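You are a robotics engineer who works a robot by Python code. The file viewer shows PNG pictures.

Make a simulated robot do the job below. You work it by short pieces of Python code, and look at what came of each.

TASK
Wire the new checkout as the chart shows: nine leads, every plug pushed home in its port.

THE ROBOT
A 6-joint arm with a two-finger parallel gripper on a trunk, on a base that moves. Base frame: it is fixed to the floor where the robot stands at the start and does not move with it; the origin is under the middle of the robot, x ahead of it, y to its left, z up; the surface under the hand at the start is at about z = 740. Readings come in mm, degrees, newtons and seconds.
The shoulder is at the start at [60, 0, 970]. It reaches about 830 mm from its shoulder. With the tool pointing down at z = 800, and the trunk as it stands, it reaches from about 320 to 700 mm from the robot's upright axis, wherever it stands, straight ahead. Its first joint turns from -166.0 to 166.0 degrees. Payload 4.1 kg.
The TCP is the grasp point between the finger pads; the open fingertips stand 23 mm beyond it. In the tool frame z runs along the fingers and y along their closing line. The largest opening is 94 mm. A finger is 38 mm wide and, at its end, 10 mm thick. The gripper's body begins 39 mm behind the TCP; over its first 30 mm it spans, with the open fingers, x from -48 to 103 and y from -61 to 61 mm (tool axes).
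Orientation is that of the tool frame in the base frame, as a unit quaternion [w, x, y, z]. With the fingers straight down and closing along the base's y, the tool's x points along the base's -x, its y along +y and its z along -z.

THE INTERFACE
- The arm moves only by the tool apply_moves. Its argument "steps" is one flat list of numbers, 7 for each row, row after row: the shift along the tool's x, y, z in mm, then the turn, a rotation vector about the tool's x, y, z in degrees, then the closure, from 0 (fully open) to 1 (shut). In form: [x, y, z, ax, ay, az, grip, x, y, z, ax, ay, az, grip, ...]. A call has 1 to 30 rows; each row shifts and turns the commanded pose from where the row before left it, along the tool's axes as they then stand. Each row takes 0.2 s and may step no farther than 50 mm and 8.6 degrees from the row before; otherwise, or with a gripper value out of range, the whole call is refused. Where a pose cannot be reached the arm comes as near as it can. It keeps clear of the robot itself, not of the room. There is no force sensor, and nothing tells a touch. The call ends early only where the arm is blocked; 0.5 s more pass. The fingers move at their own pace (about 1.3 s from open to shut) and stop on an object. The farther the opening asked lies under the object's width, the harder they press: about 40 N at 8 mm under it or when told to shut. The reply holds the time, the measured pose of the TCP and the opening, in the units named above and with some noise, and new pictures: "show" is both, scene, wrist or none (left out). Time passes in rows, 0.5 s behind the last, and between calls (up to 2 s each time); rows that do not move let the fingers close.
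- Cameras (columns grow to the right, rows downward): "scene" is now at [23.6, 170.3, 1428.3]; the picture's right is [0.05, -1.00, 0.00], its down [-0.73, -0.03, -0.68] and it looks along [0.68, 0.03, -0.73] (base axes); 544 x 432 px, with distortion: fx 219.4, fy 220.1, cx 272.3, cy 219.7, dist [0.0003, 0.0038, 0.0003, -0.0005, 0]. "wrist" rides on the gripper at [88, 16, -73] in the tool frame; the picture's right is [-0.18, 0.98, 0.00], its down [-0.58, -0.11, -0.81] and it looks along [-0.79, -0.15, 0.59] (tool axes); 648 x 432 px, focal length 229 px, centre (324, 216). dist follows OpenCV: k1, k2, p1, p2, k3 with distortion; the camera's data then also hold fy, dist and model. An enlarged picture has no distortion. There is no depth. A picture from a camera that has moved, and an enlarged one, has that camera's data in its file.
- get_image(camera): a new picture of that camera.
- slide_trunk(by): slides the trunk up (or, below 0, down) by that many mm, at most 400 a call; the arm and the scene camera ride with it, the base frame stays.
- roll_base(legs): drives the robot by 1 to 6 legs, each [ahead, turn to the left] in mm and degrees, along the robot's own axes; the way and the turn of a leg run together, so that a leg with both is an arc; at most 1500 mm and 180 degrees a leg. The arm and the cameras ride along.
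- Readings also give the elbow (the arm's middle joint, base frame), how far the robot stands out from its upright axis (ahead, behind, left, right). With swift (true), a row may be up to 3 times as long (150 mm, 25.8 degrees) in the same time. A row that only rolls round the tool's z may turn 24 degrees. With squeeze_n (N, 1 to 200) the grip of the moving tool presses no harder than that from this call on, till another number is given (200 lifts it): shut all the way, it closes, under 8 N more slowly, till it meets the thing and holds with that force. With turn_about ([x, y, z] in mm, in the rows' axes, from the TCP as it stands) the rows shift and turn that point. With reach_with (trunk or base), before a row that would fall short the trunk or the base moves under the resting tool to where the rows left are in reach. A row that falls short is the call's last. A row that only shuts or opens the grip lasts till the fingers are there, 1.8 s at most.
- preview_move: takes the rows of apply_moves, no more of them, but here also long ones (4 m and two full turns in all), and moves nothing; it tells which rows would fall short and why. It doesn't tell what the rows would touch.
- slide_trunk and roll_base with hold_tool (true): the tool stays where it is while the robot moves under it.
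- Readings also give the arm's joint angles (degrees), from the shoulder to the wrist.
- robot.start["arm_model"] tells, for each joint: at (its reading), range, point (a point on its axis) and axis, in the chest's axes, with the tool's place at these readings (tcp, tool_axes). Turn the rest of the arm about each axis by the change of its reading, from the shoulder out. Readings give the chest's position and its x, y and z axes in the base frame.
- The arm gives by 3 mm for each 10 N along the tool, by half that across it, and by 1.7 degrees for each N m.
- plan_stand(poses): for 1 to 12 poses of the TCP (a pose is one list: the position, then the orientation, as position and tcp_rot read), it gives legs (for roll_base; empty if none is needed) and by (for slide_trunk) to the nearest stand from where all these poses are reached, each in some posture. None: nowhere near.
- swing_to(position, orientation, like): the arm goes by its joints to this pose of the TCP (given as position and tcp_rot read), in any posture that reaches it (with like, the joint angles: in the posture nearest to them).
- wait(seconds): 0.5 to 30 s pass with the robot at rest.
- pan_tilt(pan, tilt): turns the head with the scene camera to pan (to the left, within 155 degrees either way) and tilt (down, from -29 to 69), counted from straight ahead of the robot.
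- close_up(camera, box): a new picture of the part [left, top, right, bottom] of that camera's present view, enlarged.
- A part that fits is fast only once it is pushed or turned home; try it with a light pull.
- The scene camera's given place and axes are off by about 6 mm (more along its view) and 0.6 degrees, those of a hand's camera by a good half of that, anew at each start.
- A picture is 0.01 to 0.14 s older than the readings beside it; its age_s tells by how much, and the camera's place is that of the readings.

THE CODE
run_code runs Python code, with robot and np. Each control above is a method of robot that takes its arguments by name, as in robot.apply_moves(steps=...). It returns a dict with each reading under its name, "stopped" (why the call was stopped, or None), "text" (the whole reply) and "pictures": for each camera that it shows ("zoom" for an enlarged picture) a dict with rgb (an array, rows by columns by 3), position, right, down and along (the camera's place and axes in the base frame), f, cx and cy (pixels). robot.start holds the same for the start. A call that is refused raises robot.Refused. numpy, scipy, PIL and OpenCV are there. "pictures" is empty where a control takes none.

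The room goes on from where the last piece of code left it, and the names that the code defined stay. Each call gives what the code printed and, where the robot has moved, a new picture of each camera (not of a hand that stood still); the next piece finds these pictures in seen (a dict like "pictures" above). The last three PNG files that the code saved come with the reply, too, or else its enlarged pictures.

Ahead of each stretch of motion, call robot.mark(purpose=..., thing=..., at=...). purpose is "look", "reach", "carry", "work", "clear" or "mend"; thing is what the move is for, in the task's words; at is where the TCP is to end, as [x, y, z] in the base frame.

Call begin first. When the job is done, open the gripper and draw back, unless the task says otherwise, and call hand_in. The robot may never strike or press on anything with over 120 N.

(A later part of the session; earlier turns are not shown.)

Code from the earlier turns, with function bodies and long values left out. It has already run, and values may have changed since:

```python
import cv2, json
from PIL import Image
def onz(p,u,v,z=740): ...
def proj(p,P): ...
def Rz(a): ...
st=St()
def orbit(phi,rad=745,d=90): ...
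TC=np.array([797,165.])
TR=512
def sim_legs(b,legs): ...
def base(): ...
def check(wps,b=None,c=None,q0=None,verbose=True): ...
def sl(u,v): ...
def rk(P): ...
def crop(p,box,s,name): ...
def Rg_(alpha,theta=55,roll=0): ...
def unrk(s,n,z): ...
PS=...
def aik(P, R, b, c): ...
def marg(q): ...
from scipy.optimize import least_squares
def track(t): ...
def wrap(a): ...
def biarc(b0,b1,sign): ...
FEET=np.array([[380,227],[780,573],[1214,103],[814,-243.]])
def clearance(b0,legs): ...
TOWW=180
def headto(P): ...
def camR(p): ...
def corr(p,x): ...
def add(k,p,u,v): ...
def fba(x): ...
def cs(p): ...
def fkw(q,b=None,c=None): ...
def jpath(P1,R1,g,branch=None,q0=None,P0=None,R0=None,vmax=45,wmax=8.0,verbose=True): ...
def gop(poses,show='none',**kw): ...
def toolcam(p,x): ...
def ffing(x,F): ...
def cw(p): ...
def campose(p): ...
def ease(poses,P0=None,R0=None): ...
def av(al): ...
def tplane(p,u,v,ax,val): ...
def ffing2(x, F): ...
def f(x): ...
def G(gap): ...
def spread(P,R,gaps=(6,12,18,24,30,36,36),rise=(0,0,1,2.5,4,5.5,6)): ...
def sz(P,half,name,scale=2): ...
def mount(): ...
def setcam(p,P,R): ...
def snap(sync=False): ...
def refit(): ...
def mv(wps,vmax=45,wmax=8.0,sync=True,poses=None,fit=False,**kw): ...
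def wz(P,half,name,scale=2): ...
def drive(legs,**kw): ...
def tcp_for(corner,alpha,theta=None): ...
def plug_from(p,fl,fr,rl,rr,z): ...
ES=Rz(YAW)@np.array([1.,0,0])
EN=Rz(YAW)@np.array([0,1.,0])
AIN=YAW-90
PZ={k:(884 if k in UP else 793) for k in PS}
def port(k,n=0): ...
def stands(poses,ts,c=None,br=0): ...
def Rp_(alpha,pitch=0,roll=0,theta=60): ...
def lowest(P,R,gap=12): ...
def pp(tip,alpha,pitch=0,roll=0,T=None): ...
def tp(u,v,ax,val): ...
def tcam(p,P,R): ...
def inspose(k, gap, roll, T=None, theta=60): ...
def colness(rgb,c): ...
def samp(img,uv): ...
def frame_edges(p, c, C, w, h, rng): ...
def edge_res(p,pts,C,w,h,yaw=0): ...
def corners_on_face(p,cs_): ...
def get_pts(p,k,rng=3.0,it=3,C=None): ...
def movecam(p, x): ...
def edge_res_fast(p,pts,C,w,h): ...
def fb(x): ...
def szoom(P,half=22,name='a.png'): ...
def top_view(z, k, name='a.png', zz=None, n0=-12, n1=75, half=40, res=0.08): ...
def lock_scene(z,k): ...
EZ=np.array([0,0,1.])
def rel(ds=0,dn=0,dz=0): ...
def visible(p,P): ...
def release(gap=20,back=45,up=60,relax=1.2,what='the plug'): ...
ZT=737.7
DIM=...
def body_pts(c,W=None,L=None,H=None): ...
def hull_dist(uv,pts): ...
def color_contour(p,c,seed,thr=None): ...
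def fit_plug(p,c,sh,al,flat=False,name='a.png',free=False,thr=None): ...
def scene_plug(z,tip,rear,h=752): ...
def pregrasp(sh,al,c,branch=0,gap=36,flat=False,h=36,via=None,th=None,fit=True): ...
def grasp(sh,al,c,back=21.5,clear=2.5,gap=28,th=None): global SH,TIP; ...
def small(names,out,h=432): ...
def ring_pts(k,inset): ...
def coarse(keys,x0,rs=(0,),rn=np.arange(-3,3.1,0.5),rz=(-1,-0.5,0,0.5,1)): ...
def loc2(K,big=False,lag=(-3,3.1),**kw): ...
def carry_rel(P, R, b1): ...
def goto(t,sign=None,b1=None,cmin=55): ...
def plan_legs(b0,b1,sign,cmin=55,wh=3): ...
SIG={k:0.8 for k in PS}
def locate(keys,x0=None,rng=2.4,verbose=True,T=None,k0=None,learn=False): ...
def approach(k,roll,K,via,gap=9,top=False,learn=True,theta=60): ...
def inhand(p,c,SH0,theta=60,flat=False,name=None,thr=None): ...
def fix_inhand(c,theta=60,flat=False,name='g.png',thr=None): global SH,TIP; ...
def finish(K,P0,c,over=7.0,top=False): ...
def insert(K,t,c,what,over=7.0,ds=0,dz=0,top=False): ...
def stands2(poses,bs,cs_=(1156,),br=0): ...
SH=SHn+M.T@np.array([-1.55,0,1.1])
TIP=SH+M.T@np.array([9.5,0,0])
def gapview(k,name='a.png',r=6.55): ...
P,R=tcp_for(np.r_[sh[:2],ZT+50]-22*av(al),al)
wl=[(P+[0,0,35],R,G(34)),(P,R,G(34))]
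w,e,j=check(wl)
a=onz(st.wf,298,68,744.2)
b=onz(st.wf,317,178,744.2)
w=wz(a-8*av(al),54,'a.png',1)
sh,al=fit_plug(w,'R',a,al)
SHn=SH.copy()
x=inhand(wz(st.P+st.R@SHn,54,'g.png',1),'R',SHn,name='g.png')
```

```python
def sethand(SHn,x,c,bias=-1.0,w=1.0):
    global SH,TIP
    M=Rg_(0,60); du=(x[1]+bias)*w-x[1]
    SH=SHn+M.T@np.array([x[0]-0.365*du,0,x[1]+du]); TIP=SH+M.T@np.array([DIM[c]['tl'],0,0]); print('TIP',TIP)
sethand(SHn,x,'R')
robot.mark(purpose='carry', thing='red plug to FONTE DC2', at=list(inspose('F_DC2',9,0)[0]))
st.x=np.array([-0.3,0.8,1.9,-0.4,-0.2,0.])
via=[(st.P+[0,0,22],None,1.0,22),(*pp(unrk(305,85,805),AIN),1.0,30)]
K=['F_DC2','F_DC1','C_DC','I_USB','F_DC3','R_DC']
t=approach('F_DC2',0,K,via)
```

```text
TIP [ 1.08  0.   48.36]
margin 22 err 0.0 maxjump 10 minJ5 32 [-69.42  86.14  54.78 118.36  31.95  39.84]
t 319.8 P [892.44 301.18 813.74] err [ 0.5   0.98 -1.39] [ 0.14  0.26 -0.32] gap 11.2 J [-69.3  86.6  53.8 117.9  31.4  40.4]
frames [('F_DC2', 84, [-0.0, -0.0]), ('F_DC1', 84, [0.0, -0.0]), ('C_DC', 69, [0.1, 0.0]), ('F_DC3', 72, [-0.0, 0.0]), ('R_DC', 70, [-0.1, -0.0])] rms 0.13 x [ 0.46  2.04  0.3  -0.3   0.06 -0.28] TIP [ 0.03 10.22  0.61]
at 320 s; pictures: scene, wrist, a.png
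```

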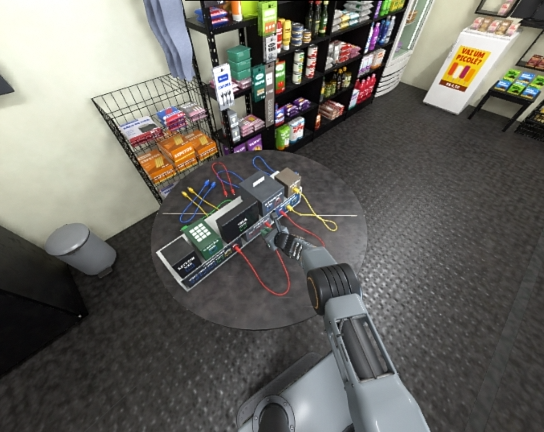

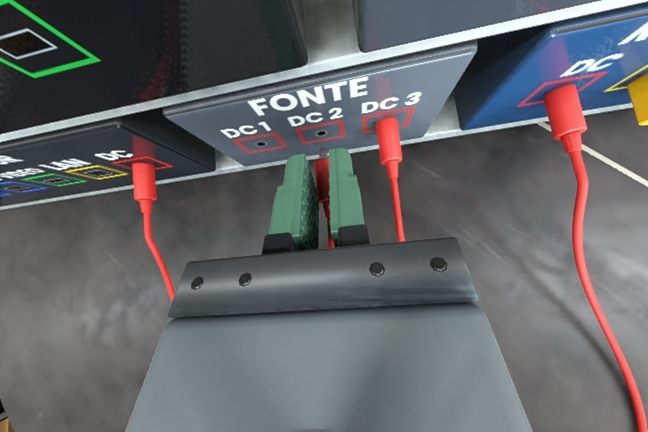

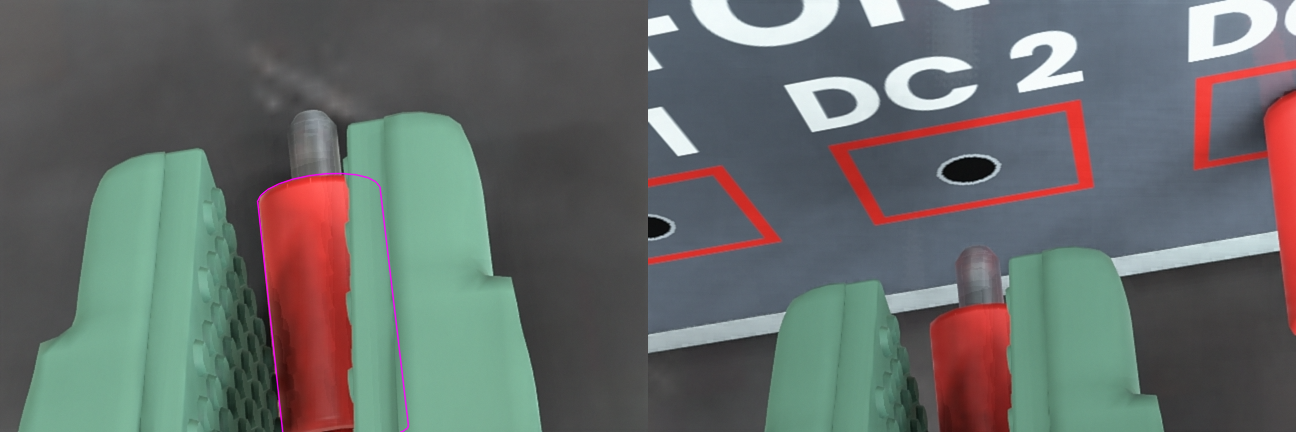

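```python
gapview('F_DC3','b.png'); gapview('R_DC','c.png'); small(['b.png','c.png'],'b.png',400)
def finish(K,P0,c,over=7.0,top=False):
    tl=DIM[c].get('home',8.9); k0=K[0]; KO=K[1:] if len(K)>2 else K
    Pp=P0-(tl+over)*EN
    mv([(Pp,None,1.0,3.5),(Pp,None,1.0),(Pp,None,1.0)],sync=False)
    t2=loc2(KO,lag=(-3,10.1),k0=k0)
    if t2 is None or t2[1]>-(tl-1.2):
        print('NOT HOME'); wz(port(k0,5),54,'a.png'); st.P0=P0; return False
    st.pull=1.3
    mv([(P0+(t2[1]+st.pull)*EN,None,1.0,4.5)],sync=False)
    t3=loc2(KO,lag=(-12,0),k0=k0)
    print('depth pressed %.2f, pulled %.2f'%(t2[1],t3[1]))
    if c=='R': gapview(k0,'w.png')
    else: wz(port(k0,8),54,'w.png',1)
    if top: top_view(szoom(port(k0,20)),k0,'t.png',n1=55); small(['w.png','t.png'],'a.png')
    else: small(['w.png'],'a.png')
    return t3[1]<t2[1]+0.3
ok=insert(['F_DC2','F_DC1','C_DC','F_DC3'],t,'R','red plug in FONTE DC2'); print(ok)
```

```text
t 321.2 P [891.46 285.49 813.13] err [ 0.02  2.06 -1.62] [ 0.21 -0.28  0.02] gap 11.2 J [-69.9  89.6  47.1 112.   29.7  47.7]
frames [('F_DC1', 83), ('C_DC', 69), ('F_DC3', 72)] rms 0.14 x [-0.05  3.77  0.48 -0.14 -0.02 -0.17] TIP [-0.19 -3.34  0.02]
t 322.2 P [890.84 275.11 813.13] err [-0.47  5.4  -1.35] [ 0.67 -0.33 -0.18] gap 11.2 J [-70.4  91.3  43.4 108.2  28.4  52.3]
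frames [('F_DC1', 78), ('C_DC', 69), ('F_DC3', 73)] rms 0.18 x [-1.08  6.86  0.22  0.21 -0.39 -0.12] TIP [-0.25 -9.79 -0.48]
t 323.1 P [891.28 282.51 813.13] err [-0.42 -1.12 -2.01] [ 0.22  0.03 -0.37] gap 11.2 J [-70.3  90.5  45.1 111.5  28.8  48.8]
frames [('F_DC1', 78), ('C_DC', 69), ('F_DC3', 72)] rms 0.20 x [-0.3   0.52 -0.12 -0.2  -0.17 -0.33] TIP [-0.23 -9.78 -0.46]
depth pressed -9.79, pulled -9.78
True
at 323 s; pictures: scene, wrist, b.png, a.png
```

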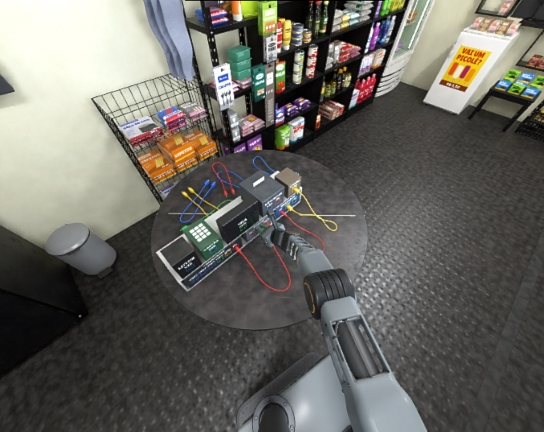

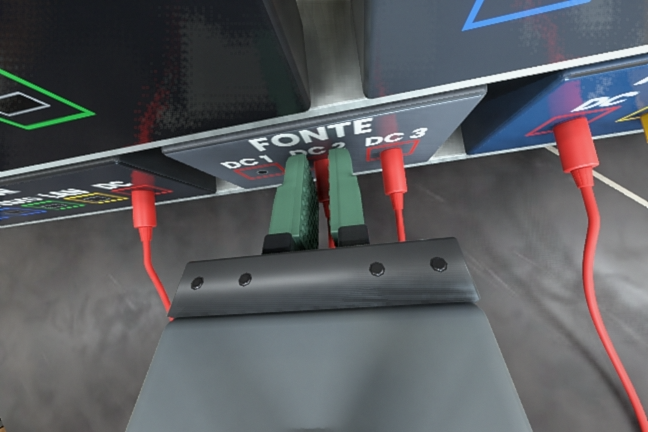

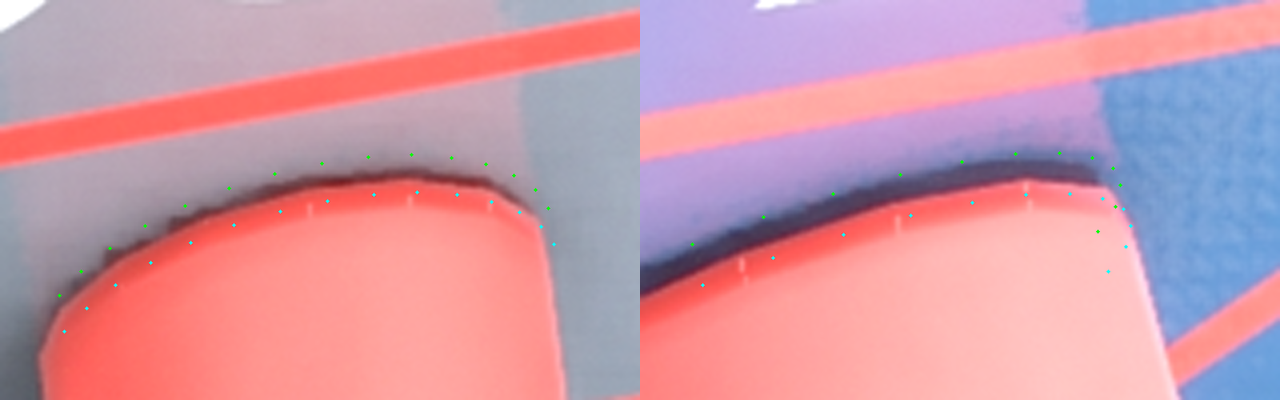

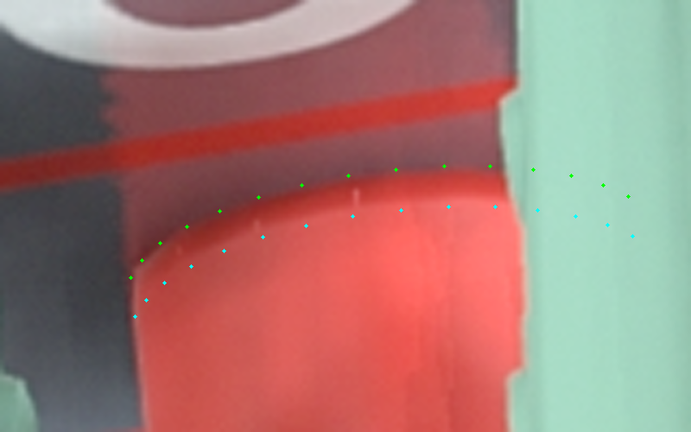

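```python
P1=rel(0,-1.3,0); zt=st.R[:,2].copy()
robot.mark(purpose='clear', thing='red plug in FONTE DC2', at=list(P1-30*zt))
mv([(P1,None,1.0),(P1,None,G(22)),(P1-30*zt,None,G(22),15)])
t=loc2(['F_DC2','F_DC1','C_DC','F_DC3','R_DC'],lag=(-3,3))
gapview('F_DC2','a.png'); gapview('F_DC3','b.png'); gapview('C_DC','c.png'); small(['a.png','b.png','c.png'],'a.png',330)
```

```text
t 324.5 P [892.77 307.15 828.13] err [-1.25  0.41 -2.08] [ 0.13 -0.04  0.06] gap 22.7 J [-68.8  83.3  58.1 117.9  32.4  39.7]
frames [('F_DC2', 72), ('F_DC1', 84), ('C_DC', 70), ('F_DC3', 72), ('R_DC', 72)] rms 0.15 x [-0.31  1.47 -0.49 -0.33 -0.16  0.08] TIP [ 0.15 15.66 14.32]
at 325 s; pictures: scene, wrist, a.png
```

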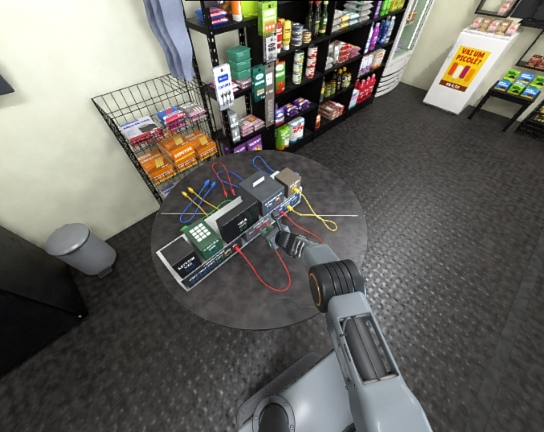

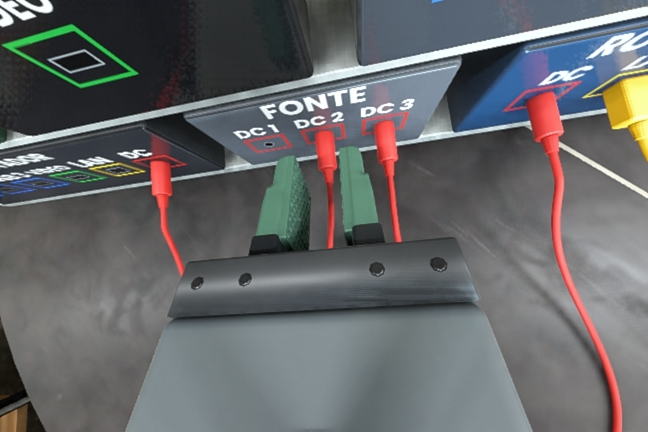

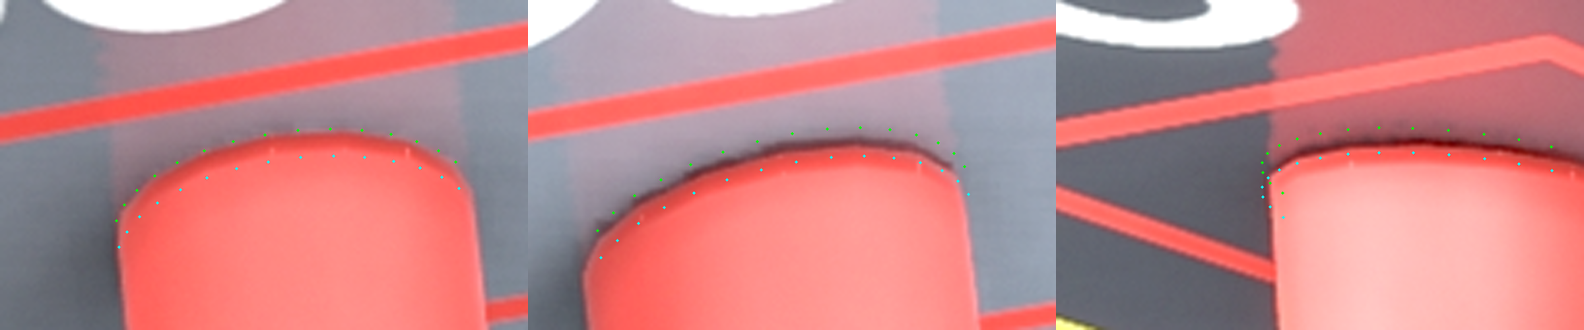

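```python
cam=movecam(st.W,st.x); print(proj(cam,port('R_LAN1',0)+[0,0,6]))
w=setcam(robot.close_up(camera='wrist',box=[540,40,648,112])['pictures']['zoom'],st.P,st.R); cam=movecam(w,st.x)
c=cv2.resize(w['rgb'],None,fx=2,fy=2,interpolation=cv2.INTER_CUBIC)
for n_,col in ((0,(0,255,0)),(1,(0,255,255)),(2,(255,0,255))):
    X=[port('R_LAN1',n_)+a*ES+6.3*EZ for a in np.linspace(-9,9,7)]+[port('R_LAN1',n_)+9*ES+a*EZ for a in np.linspace(-6.3,6.3,4)]
    for uu,vv in proj(cam,np.array(X)): cv2.circle(c,(int(uu*2),int(vv*2)),2,col,-1)
Image.fromarray(c).save('a.png')
```

```text
[638.76  75.31]
at 325 s; pictures: a.png
```

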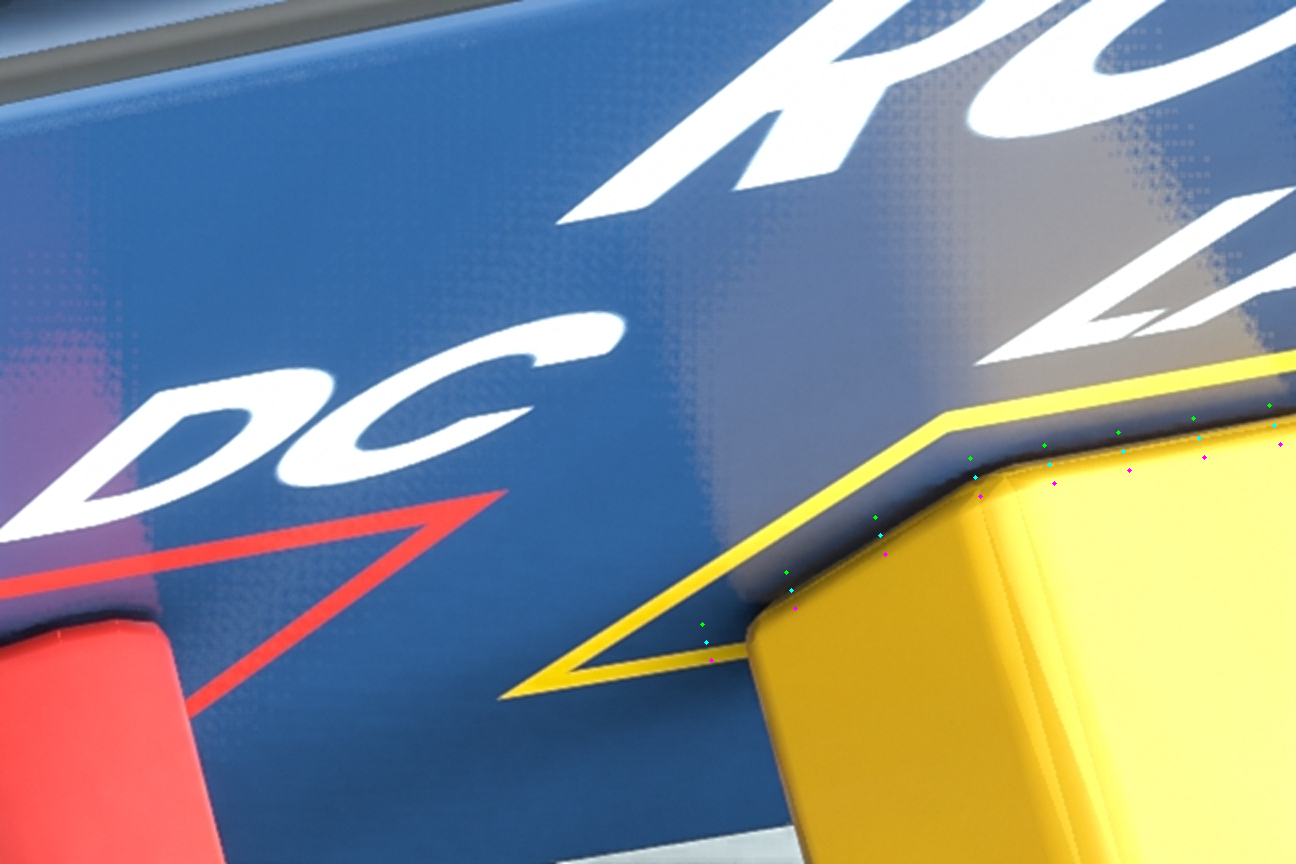

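```python
def repress(k,K,c,via=None,gap=22,n_tip=-8.9,roll=0,over=6.5,x0=None):
    Pt,Rt=inspose(k,n_tip,roll); zt=Rt[:,2]
    robot.mark(purpose='work', thing='press home the plug in '+k, at=list(Pt))
    wl=list(via or [])+[(Pt-30*zt+8*EZ,Rt,G(gap)),(Pt-9*zt,Rt,G(gap),12)]
    w,e,j=check(wl); assert w>0 and e<1 and j<25
    mv(wl,vmax=35)
    if x0 is not None: st.x=np.array(x0,float)
    t=loc2(K,big=True)
    d=np.array([0,n_tip,0])-t; Pg=rel(*d); st.P0=Pg-n_tip*EN
    assert np.linalg.norm(d)<15
    mv([(Pg,None,G(gap),6),(Pg,None,1.0)],sync=False)
    t0=loc2(K[1:],k0=k)
    Pp=Pg-over*EN
    mv([(Pp,None,1.0,3.5),(Pp,None,1.0),(Pp,None,1.0)],sync=False)
    t1=loc2(K[1:],lag=(0,8),k0=k)
    print('moved in by %.2f'%(t0[1]-t1[1]))
    st.Pg=Pg
    if c=='R': gapview(k,'a.png')
repress('C_DC',['C_DC','C_LAN','F_DC1','C_VID','F_DC2'],'R',via=[(rel(20,3,8),None,G(22))],x0=[-0.3,0.8,1.9,-0.4,-0.2,0.])
```

```text
margin 13 err 0.2 maxjump 9 minJ5 33 [-82.96  77.96  73.67 149.75  33.98  16.04]
t 326.5 P [1025.41  283.04  818.29] err [ 0.45  0.09 -0.21] [ 0.22 -0.01  0.13] gap 22.7 J [-82.6  78.1  73.1 148.6  33.5  16.9]
frames [('C_DC', 60), ('C_LAN', 66), ('F_DC1', 84), ('C_VID', 84), ('F_DC2', 72)] rms 0.08 x [-1.49  2.43  0.99 -0.24 -0.21  0.13] TIP [-0.79  0.77  5.82]
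t 328.2 P [1025.62  273.34  812.47] err [-0.25  1.29 -1.05] [ 0.25 -0.09  0.12] gap 11.6 J [-83.   80.3  69.1 147.6  31.8  18.4]
frames [('C_LAN', 72), ('F_DC1', 84), ('C_VID', 84), ('F_DC2', 71)] rms 0.14 x [-1.95  1.58  0.31 -0.2  -0.21  0.17] TIP [-0.47 -9.64 -0.73]
t 329.1 P [1025.23  266.85  812.47] err [ 0.54  7.41 -0.87] [ 1.01 -0.18  0.27] gap 11.6 J [-83.1  80.4  68.5 146.4  30.7  19.7]
frames [('C_LAN', 72), ('F_DC1', 84), ('C_VID', 84), ('F_DC2', 72)] rms 0.15 x [-2.21  6.24  0.92  0.49 -0.3   0.23] TIP [-0.46 -9.76 -0.82]
moved in by 0.12
at 329 s; pictures: scene, wrist, a.png
```

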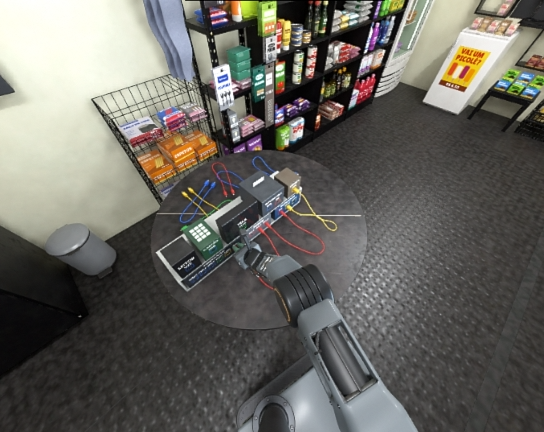

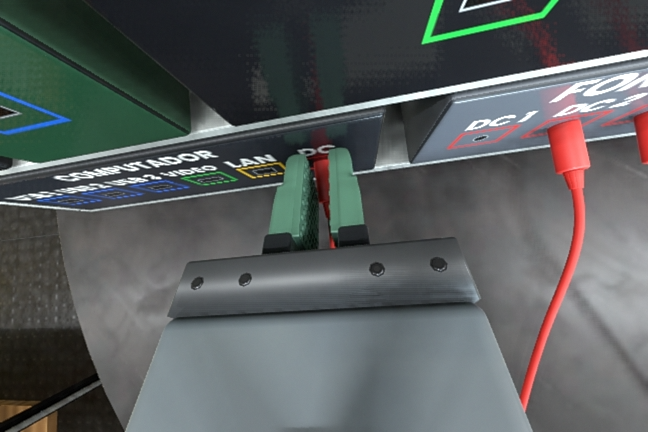

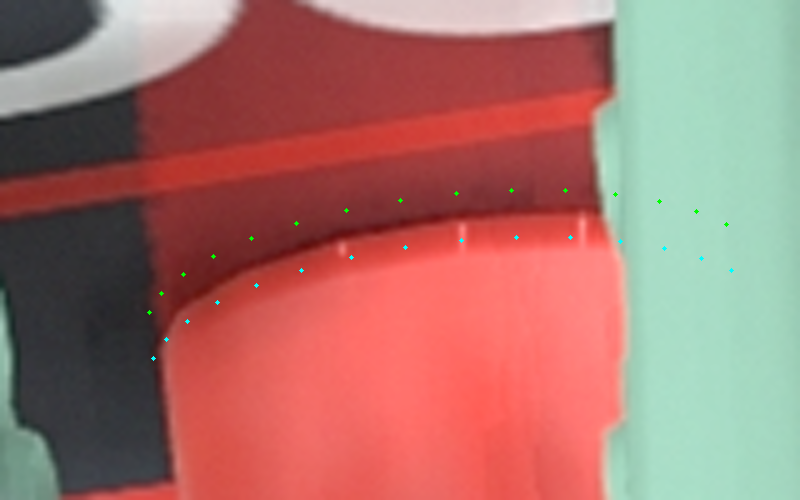

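```python
K=['C_DC','C_LAN','F_DC1','C_VID','F_DC2']
mv([(rel(0.45,-1.5,0.7),None,1.0,3),(rel(0.45,-1.5,0.7),None,1.0,3)],sync=False)
t1=loc2(K[1:],lag=(-2,4),k0='C_DC'); gapview('C_DC','a.png')
```

```text
t 329.6 P [1025.59  265.33  813.17] err [ 0.5   9.52 -1.78] [ 1.14 -0.16 -0.04] gap 11.6 J [-83.2  80.4  68.5 146.8  30.4  19.5]
frames [('C_LAN', 71), ('F_DC1', 84), ('C_VID', 84), ('F_DC2', 71)] rms 0.09 x [-2.52  7.51  0.3   0.58 -0.28  0.11] TIP [-0.48 -9.8  -0.85]
at 330 s; pictures: scene, wrist, a.png
```

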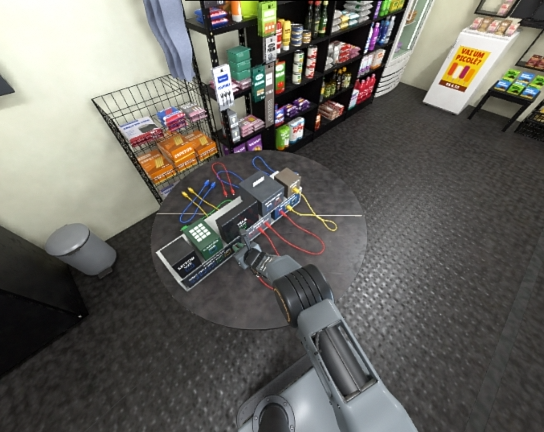

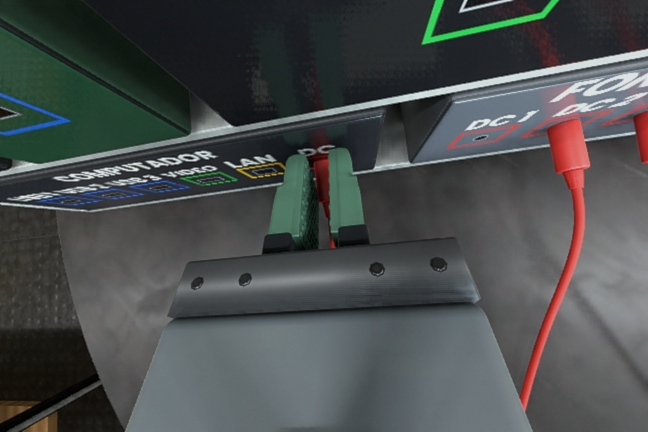

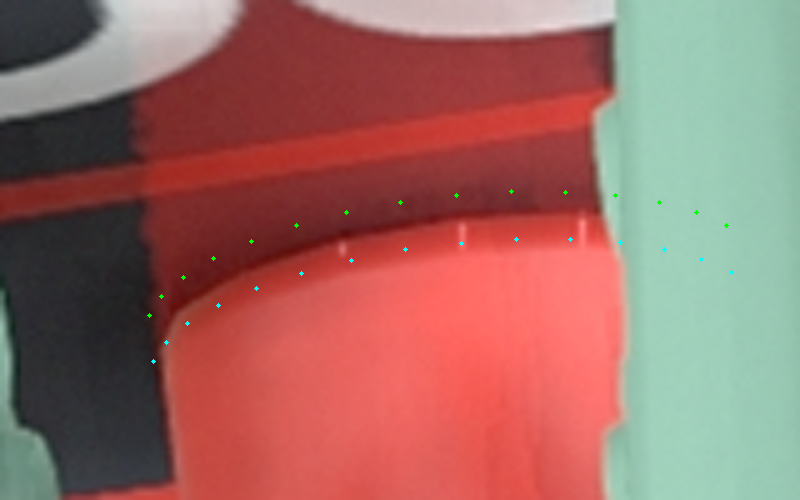

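```python
release(gap=22,back=40,up=60,relax=-7.0,what='red plug in COMPUTADOR DC')
pl=[]
for sh_,al_ in (((840,-62),57),((805,-42),57)):
    pl+=[tcp_for(np.r_[sh_,ZT+2]-20*av(al_),al_)]
pl+=[(np.array([760,-130,1520.]),Rg_(57,60)),(np.array([650,-80,1430.]),Rg_(30,60))]
bs=[np.array(orbit(ph,rad)) for ph in (190,197,204) for rad in (740,)]+[np.array(b) for b in ((130,-110,0),(130,-110,-30),(150,-120,-20),(100,-80,-45))]
stands2(pl,bs,cs_=(1156,1050))
for b in bs: print(b.round(),clearance(b,[[1,0]]), [ (Rz(b[2])[:2,:2]@[x,y]+b[:2]).round() for x in (256,-256) for y in (-268,268)])
```

```text
t 332.2 P [1029.14  324.18  903.17] err [ 0.39 -0.12 -0.72] [-0.1   0.18 -0.07] gap 21.4 J [-81.2  60.2  94.  149.3  36.6  14.7]
1156 [ 68.  37. 280.] ['x', 'x', 'x', '39'] 
1156 [ 89. -51. 287.] ['x', 'x', 'x', '36'] 
1156 [ 121. -136.  294.] ['x', '20', 'x', '31'] 
1156 [ 130 -110    0] ['20', '28', 'x', '43'] [11. 98. 40. 83. 54. 51.]
1156 [ 130 -110  -30] ['19', '27', 'x', '39'] [-22.  99.  37.  84.  52.  53.]
1156 [ 150 -120  -20] ['25', '31', 'x', '40'] [-12.  93.  51.  90.  52.  43.]
1156 [100 -80 -45] ['x', '16', 'x', '41'] 
1050 [ 68.  37. 280.] ['x', 'x', 'x', 'x'] 
1050 [ 89. -51. 287.] ['x', '21', 'x', '27'] 
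1050 [ 121. -136.  294.] ['27', '37', 'x', '19'] [-64.  84.  46.  82.  49.  61.]
1050 [ 130 -110    0] ['41', '47', 'x', '32'] [11. 77. 62. 84. 54. 49.]
1050 [ 130 -110  -30] ['40', '45', 'x', '27'] [-22.  77.  61.  86.  52.  50.]
1050 [ 150 -120  -20] ['44', '46', 'x', '27'] [-12.  73.  70.  90.  52.  43.]
1050 [100 -80 -45] ['21', '40', 'x', '28'] [-36.  87.  40.  77.  54.  64.]
[ 68.  37. 280.] (54, 72) [array([-151., -262.]), array([ 377., -169.]), array([-240.,  242.]), array([288., 335.])]
[ 89. -51. 287.] (54, 91) [array([ -92., -375.]), array([ 420., -218.]), array([-242.,  115.]), array([271., 272.])]
[ 121. -136.  294.] (54, 116) [array([ -20., -479.]), array([ 470., -261.]), array([-228.,  -11.]), array([262., 207.])]
[ 130 -110    0] (240, 69) [array([ 386., -378.]), array([386., 158.]), array([-126., -378.]), array([-126.,  158.])]
[ 130 -110  -30] (138, 149) [array([ 218., -470.]), array([486.,  -6.]), array([-226., -214.]), array([ 42., 250.])]
[ 150 -120  -20] (154, 137) [array([ 299., -459.]), array([482.,  44.]), array([-182., -284.]), array([  1., 219.])]
[100 -80 -45] (117, 147) [array([  92., -451.]), array([471., -72.]), array([-271.,  -88.]), array([108., 291.])]
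at 332 s; pictures: scene, wrist
```

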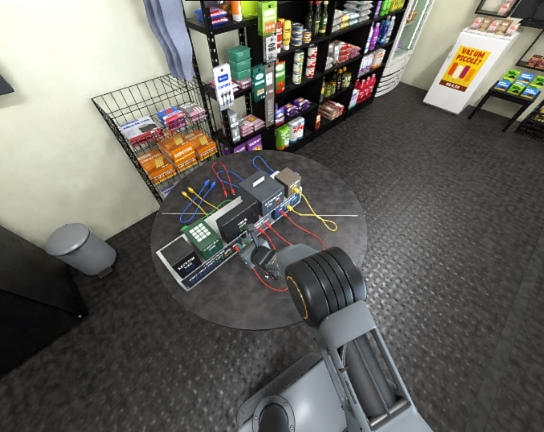

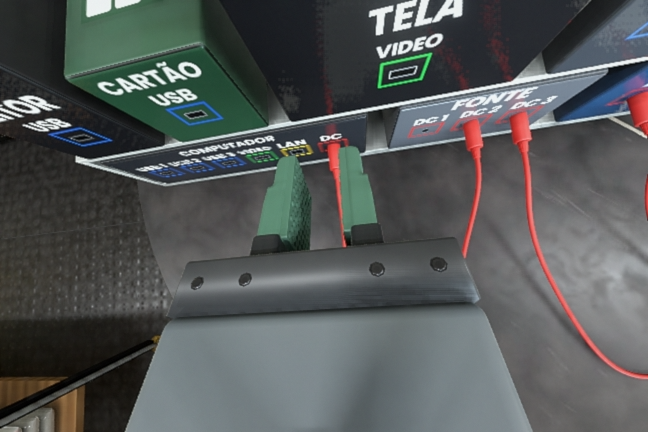

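```python
st.x=np.array([-1.5,1.5,0.5,-0.2,-0.2,0.1])
t=loc2(['C_DC','C_LAN','F_DC1','F_DC2','TELA','CARTAO','LEITOR','C_VID','C_USB3','C_USB2','C_USB1'],learn=True)
print({k:(round(PS[k],1),round(PZ[k],1),SIG[k]) for k in ['TELA','CARTAO','LEITOR','C_VID','C_USB3','C_USB2','C_USB1']})
print(robot.roll_base.__doc__)
bA=np.array([200,-20,-32.])
pl+=[tcp_for(np.r_[712,35,ZT+2]-20*av(90),90),tcp_for(np.r_[752,35,ZT+2]-20*av(90),90)]
stands2(pl,[bA,np.array([170,-40,-40.]),np.array([180,-60,-30.])])
```

```text
frames [('C_DC', 66, [-0.1, 0.1]), ('C_LAN', 76, [-0.1, 0.1]), ('F_DC1', 84, [0.2, -0.0]), ('F_DC2', 72, [0.2, -0.1]), ('TELA', 84, [-1.6, -0.4]), ('CARTAO', 84, [-1.8, -0.5]), ('LEITOR', 84, [-3.2, -0.5]), ('C_VID', 84, [-0.3, 0.2]), ('C_USB3', 84, [-0.5, 0.2]), ('C_USB2', 84, [-1.1, 0.2]), ('C_USB1', 84, [-1.5, 0.3])] rms 0.15 x [ 0.03  1.18 -0.79 -0.65  0.11 -0.14] TIP [ 0.92 39.72 89.18]
{'TELA': (np.float64(360.7), np.float64(881.2), 0.4), 'CARTAO': (np.float64(504.2), np.float64(881.1), 1.25), 'LEITOR': (np.float64(602.8), np.float64(881.1), 1.25), 'C_VID': (np.float64(493.9), np.float64(790.7), 0.375), 'C_USB3': (np.float64(533.3), np.float64(790.8), 0.375), 'C_USB2': (np.float64(572.7), np.float64(790.8), 0.75), 'C_USB1': (np.float64(612.0), np.float64(790.9), 0.75)}
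None
1156 [200. -20. -32.] ['29', '34', 'x', '44', '34', '30'] [-13.  89.  61.  85.  57.  36.]
1156 [170. -40. -40.] ['24', '31', 'x', '48', '31', '25'] [-25.  93.  50.  84.  56.  44.]
1156 [180. -60. -30.] ['28', '33', 'x', '45', '33', '28'] [-16.  90.  58.  88.  55.  38.]
at 332 s; pictures: 676_zoom.png, 677_zoom.png, 678_zoom.png
```

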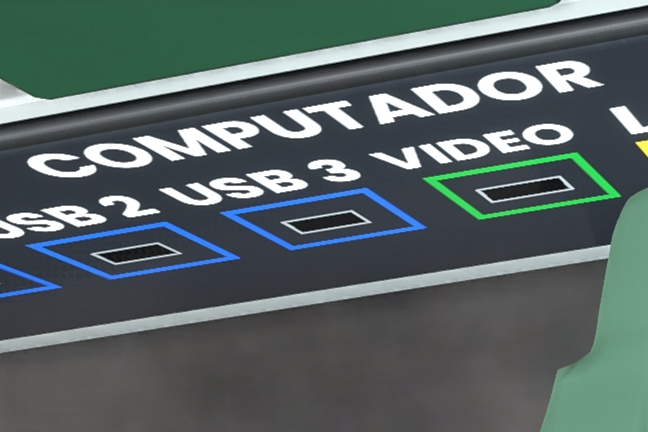

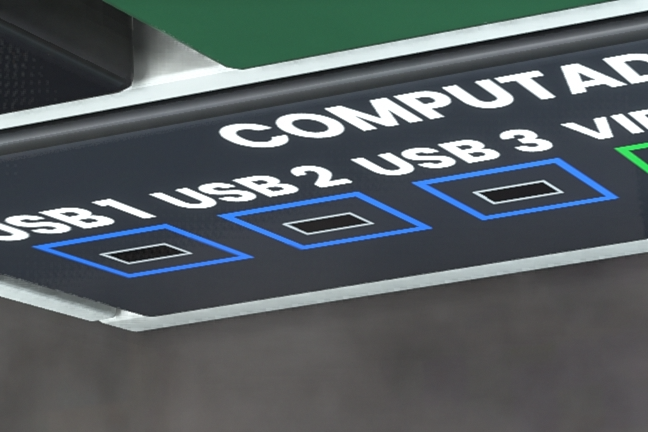

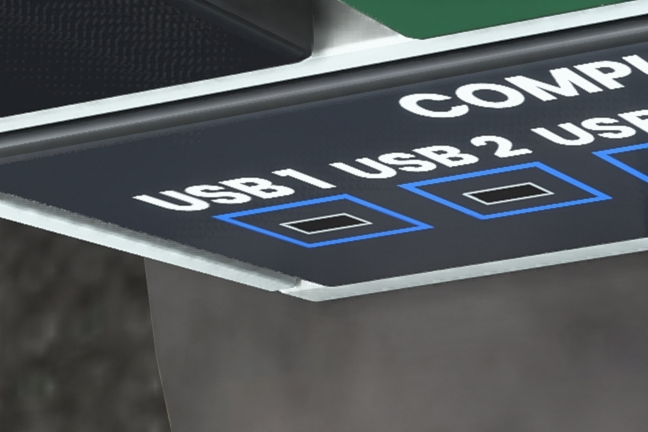

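```python
bA=np.array([180,-50,-32.])
def route(b0,b1,x0,cmin=105,wh=3):
    tow=np.array([[x,y] for x in np.linspace(-256,-80,4) for y in (-TOWW,0,TOWW)])
    def cost(x):
        b=np.array(b0,float); pen=[]
        for s,t in x.reshape(-1,2):
            for i in range(8):
                b=sim_legs(b,[[s/8,t/8]]); R2=Rz(b[2])[:2,:2]
                c1=np.min(np.linalg.norm(tow@R2.T+b[:2]-TC,axis=1))-TR
                ff=np.abs((FEET-b[:2])@R2)-[256,268]; c2=np.min(np.linalg.norm(np.maximum(ff,0),axis=1))
                pen+= [1*max(0,cmin-c1),1*max(0,cmin-c2)]
        return np.r_[3*(b[:2]-b1[:2]),3*wh*wrap(b[2]-b1[2]),pen,0.02*(x-np.ravel(x0))*np.tile([1,8],len(x0))]
    x=least_squares(cost,np.ravel(x0).astype(float)).x
    legs=[[round(float(a)),round(float(b),1)] for a,b in x.reshape(-1,2)]
    print('legs',legs,'end',sim_legs(b0,legs),'clear',clearance(b0,legs)); return legs
legs=route(base(),bA,[[400,8],[1100,78],[560,78]])
def trace(legs,b0=None,hand=None,n=4):
    b=base() if b0 is None else np.array(b0,float)
    for s,t in legs:
        for i in range(n):
            b=sim_legs(b,[[s/n,t/n]]); R2=Rz(b[2])[:2,:2]
            cs_=np.array([[x,y] for x in(256,-256) for y in(268,-268)])@R2.T+b[:2]
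            h=R2@hand+b[:2] if hand is not None else None
            print(b.round(),'corners x',cs_[:,0].min().round(),cs_[:,0].max().round(),'y',cs_[:,1].min().round(),cs_[:,1].max().round(),'hand',None if h is None else (h.round(),rk(np.r_[h,0])[:2].round()))
Ph,Rh=np.array([700,-90,1060.]),Rg_(50,60)
hand=Rz(bA[2])[:2,:2].T@(Ph[:2]-bA[:2]); print(hand)
trace(legs,hand=hand)
Pc,Rc=carry_rel(Ph,Rh,bA); print(Pc,rk(Pc)); check([(rel(0,40,50),None,G(34)),(Pc,Rc,G(34))])
```

```text
legs [[365, -10.4], [1017, 76.9], [992, 97.8]] end [176.51 -53.9  328.9 ] clear (84, 78)
[462.18 241.64]
[1198.  913.  162.] corners x 871.0 1524.0 y 579.0 1247.0 hand (array([683., 826.]), array([ 41., 563.]))
[1112.  943.  159.] corners x 778.0 1446.0 y 602.0 1284.0 hand (array([594., 880.]), array([-52., 611.]))
[1027.  977.  157.] corners x 686.0 1368.0 y 630.0 1324.0 hand (array([507., 937.]), array([-142.,  663.]))
[ 944. 1015.  154.] corners x 597.0 1291.0 y 662.0 1368.0 hand (array([423., 999.]), array([-230.,  719.]))
[ 701. 1086.  173.] corners x 416.0 986.0 y 790.0 1381.0 hand (array([214., 898.]), array([-432.,  607.]))
[ 448. 1072.  193.] corners x 140.0 757.0 y 755.0 1390.0 hand (array([ 50., 735.]), array([-586.,  434.]))
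[214. 976. 212.] corners x -145.0 573.0 y 614.0 1339.0 hand (array([-51., 527.]), array([-674.,  220.]))
[ 24. 809. 231.] corners x -345.0 394.0 y 441.0 1176.0 hand (array([-78., 297.]), array([-687.,  -11.]))
[-86. 589. 256.] corners x -409.0 237.0 y 274.0 904.0 hand (array([33., 81.]), array([-564., -220.]))
[-96. 343. 280.] corners x -404.0 213.0 y 44.0 641.0 hand (array([223., -70.]), array([-365., -360.]))
[ -3. 115. 304.] corners x -368.0 363.0 y -248.0 478.0 hand (array([ 458., -129.]), array([-126., -405.]))
[177. -54. 329.] corners x -181.0 534.0 y -416.0 308.0 hand (array([697., -86.]), array([ 109., -347.]))
[ 775.34  776.57 1060.  ] [ 135.7  518.9 1060. ]
margin 15 err 0.0 maxjump 7 minJ5 38 [-13.28  28.34 119.21  89.77  53.8   38.29]
at 332 s; pictures: none, as the robot has not moved
```

```python
legs=route(base(),bA,[[500,10],[900,70],[800,85]],cmin=78)
trace(legs,hand=hand,n=2)
Ph=np.array([700,-90,1060.])
robot.mark(purpose='reach', thing='red lead for FONTE DC1 to IMPRESSORA DC', at=list(tcp_for(np.r_[840,-62,ZT+2]-20*av(57),57)[0]))
mv([(rel(0,40,50),None,G(34)),(Pc,Rc,G(34))])
r=drive(legs[:2]); print(sim_legs(np.array([1284.9,886.9,164.6]),legs[:2]))
p=headto([300,-350,0])
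```

```text
legs [[517, 5.9], [905, 69.2], [782, 88.2]] end [178.5  -49.41 327.9 ] clear (79, 73)
[1034.  949.  168.] corners x 726.0 1342.0 y 632.0 1266.0 hand (array([531., 813.]), array([-111.,  540.]))
[780. 998. 170.] corners x 484.0 1077.0 y 692.0 1305.0 hand (array([285., 836.]), array([-358.,  549.]))
[339. 938. 205.] corners x -7.0 684.0 y 586.0 1289.0 hand (array([ 23., 523.]), array([-600.,  220.]))
[ 10. 637. 240.] corners x -351.0 370.0 y 281.0 993.0 hand (array([-15., 116.]), array([-613., -188.]))
[-45. 260. 284.] corners x -366.0 276.0 y -53.0 572.0 hand (array([ 300., -131.]), array([-284., -416.]))
[179. -49. 328.] corners x -181.0 538.0 y -412.0 314.0 hand (array([698., -90.]), array([ 111., -351.]))
t 335.9 P [ 775.34  776.57 1060.  ] err [ 0.23  0.77 -0.29] [-0.01 -0.05  0.08] gap 34.4 J [-13.4  28.7 118.5  89.5  53.7  38.8]
t 343.9 base [-13.9, 638.7, -120.6] pos [-41.0, 111.4, 1060.7] None ['cut short: leg 2']
refit n=1 [-0.04  0.07 -1.09  0.01 -0.05  0.06]
[  9.65 637.32 239.7 ]
at 345 s; pictures: scene, wrist
```

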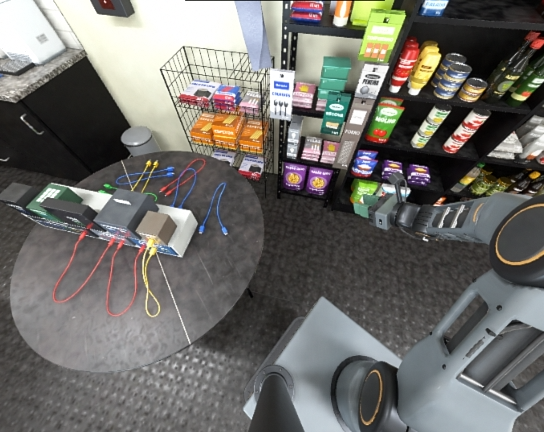

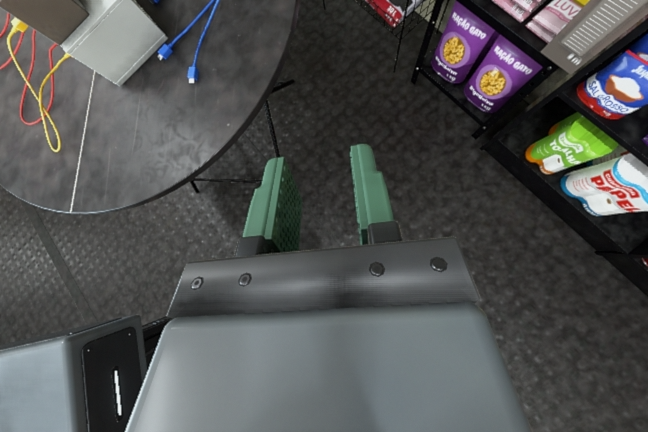

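```python
W=st.W
for nm,uv in {'shelf a':(478,142),'shelf b':(640,268),'small shelf':(413,82),'wire leg':(394,72),'table foot':(197,192),'foot2':(293,82)}.items(): print(nm,onz(W,*uv,0).round())
ps=cs(p)
for nm,uv in {'shelf a':(333,208),'shelf b':(440,225),'small shelf':(278,196),'wire leg':(265,200),'table foot':(252,297)}.items(): print('scene',nm,onz(ps,*uv,0).round())
legs=route(base(),bA,[[780,88]],cmin=60); trace(legs,hand=hand)
z=sz([780,-130,745],45,'a.png')
```

```text
shelf a [-136. -622.    0.]
shelf b [-969. -626.    0.]
small shelf [ 312. -658.    0.]
wire leg [ 425. -639.    0.]
table foot [782. 588.   0.]
foot2 [ 820. -250.    0.]
scene shelf a [-168. -637.    0.]
scene shelf b [-1061.  -614.     0.]
scene small shelf [ 332. -687.    0.]
scene wire leg [ 441. -623.    0.]
scene table foot [375. 222.   0.]
legs [[798, 91.9]] end [175.42 -50.96 -28.7 ] clear (94, 74)
[-79. 451. -98.] corners x -378.0 221.0 y 162.0 741.0 hand (array([ 99., -39.]), array([-490., -336.]))
[-65. 254. -75.] corners x -392.0 261.0 y -64.0 572.0 hand (array([ 290., -128.]), array([-294., -413.]))
[ 24.  77. -52.] corners x -345.0 393.0 y -290.0 444.0 hand (array([ 500., -136.]), array([ -84., -408.]))
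[175. -51. -29.] corners x -178.0 529.0 y -409.0 307.0 hand (array([697., -61.]), array([ 108., -322.]))
at 345 s; pictures: a.png
```

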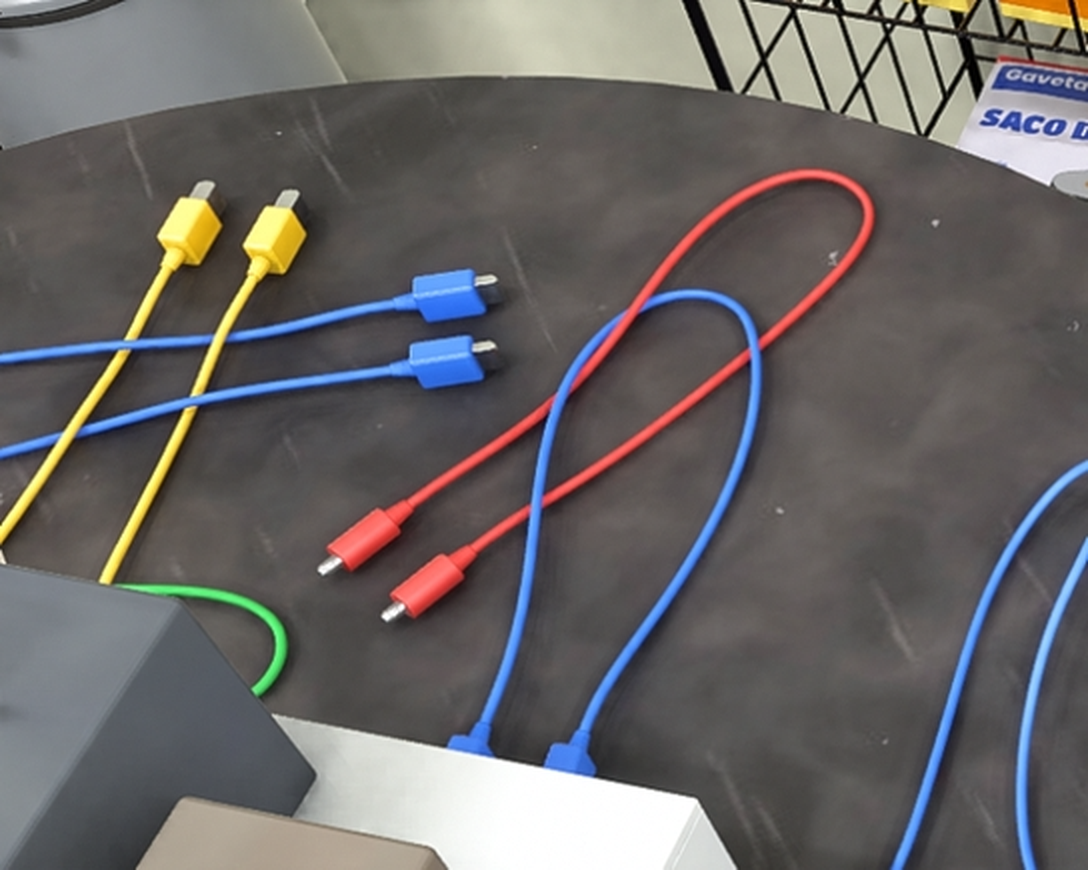

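```python
shR,alR=scene_plug(z,(320,573),(388,518),746)
shL,alL=scene_plug(z,(384,619),(453,565),746)
r=drive(legs)
p=headto([780,-60,745])
z=sz([800,-80,745],45,'a.png')
```

```text
scene plug [837.15 -54.55 746.  ] 64.4 len 35.4
scene plug [801.21 -36.25 746.  ] 62.3 len 34.9
t 349.5 base [186.1, -44.1, -26.8] pos [712.6, -38.4, 1059.3] None ['cut short: leg 1']
refit n=1 [ 0.04  0.12 -0.46  0.04 -0.03  0.07]
at 351 s; pictures: scene, wrist, a.png
```

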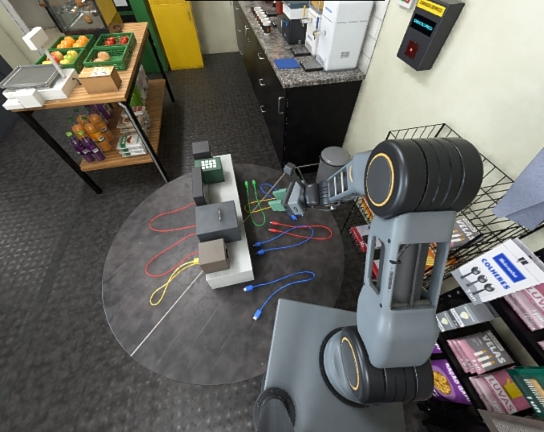

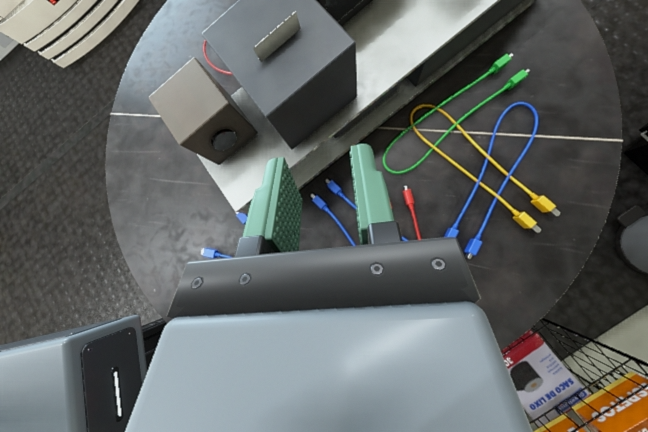

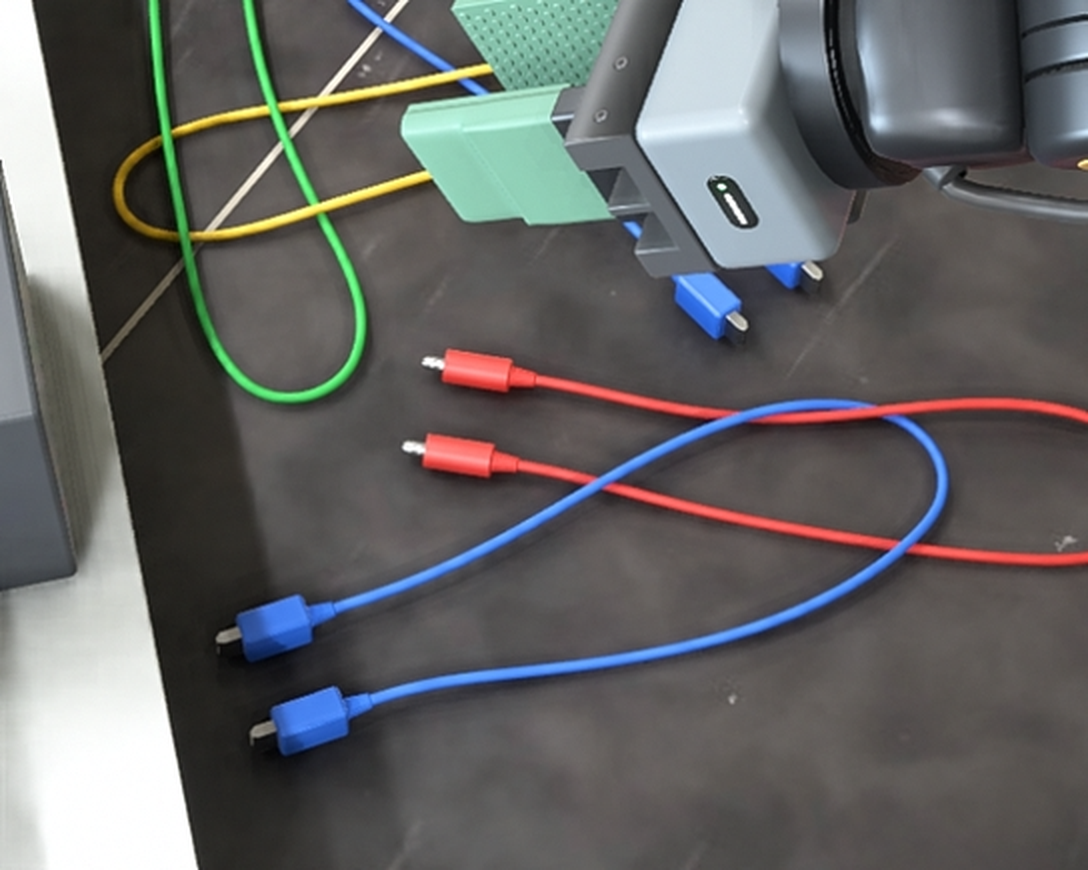

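```python
sh,al=scene_plug(z,(422,361),(511,375),745)
sh,al=pregrasp(sh,al,'R',gap=34)
```

```text
scene plug [840.47 -52.58 745.  ] 62.8 len 35.5
q [-13.5  28.8 118.5  89.7  53.6  38.7] -> [-10.94  78.93  66.05  80.18  59.5   40.76] rows 8 marg 39 minz 837
lowest on the way 810
t 353.7 P [825.63 -81.4  801.65] err [0.24 0.59 0.59] [ 0.2  -0.17  0.03] gap 34.4 J [-11.2  84.7  60.9  80.9  59.4  39.9]
refit n=2 [ 0.32  0.53  0.34  0.1  -0.09  0.01]
plug shoulder [837.54 -49.52] alpha 62.4 dW 0.11 dL 0.17 inliers 450
at 354 s; pictures: scene, wrist, a.png
```

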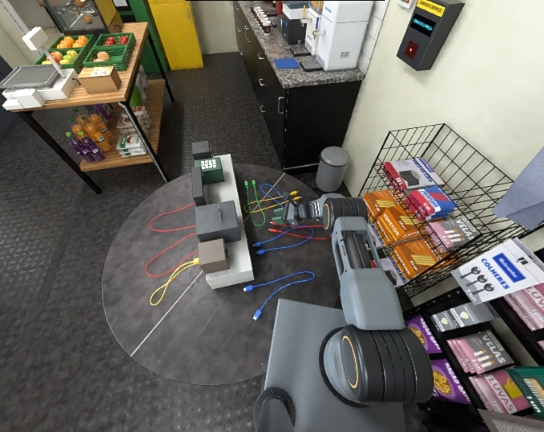

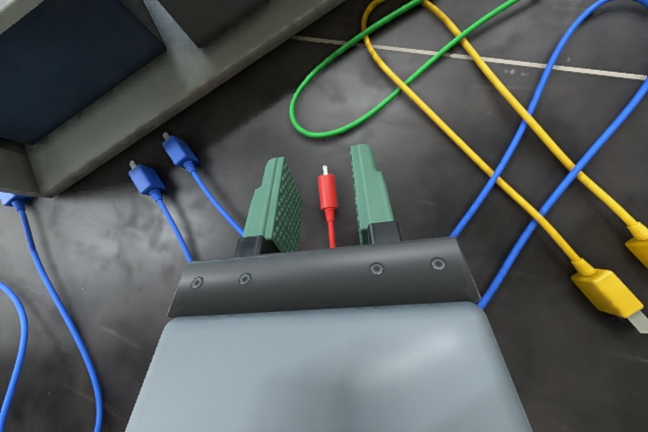

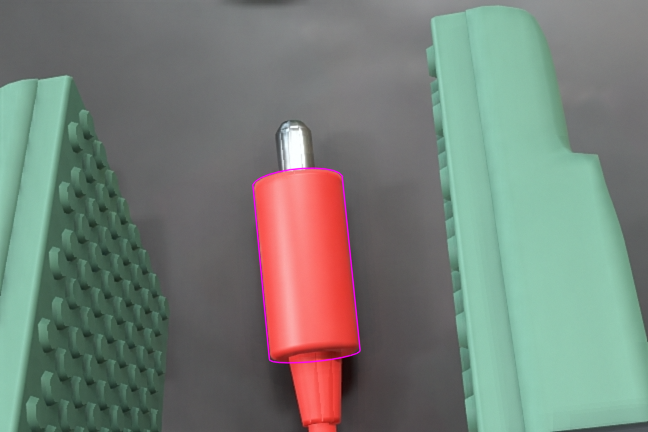

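```python
P,R=tcp_for(np.r_[sh[:2],ZT+1.8]-21.5*av(al),al)
for uv in ((745,322),(724,312),(683,280),(822,272)):
    X=onz(z,uv[0]/2,uv[1]/2,755); print(X.round(),(R.T@(X-P)).round())
```

```text
[ 821. -168.  755.] [-51.  40. -64.]
[ 828. -161.  755.] [-47.  43. -56.]
[ 847. -151.  755.] [-38.  55. -40.]
[ 835. -205.  755.] [-64.  70. -87.]
at 354 s; pictures: none, as the robot has not moved
```

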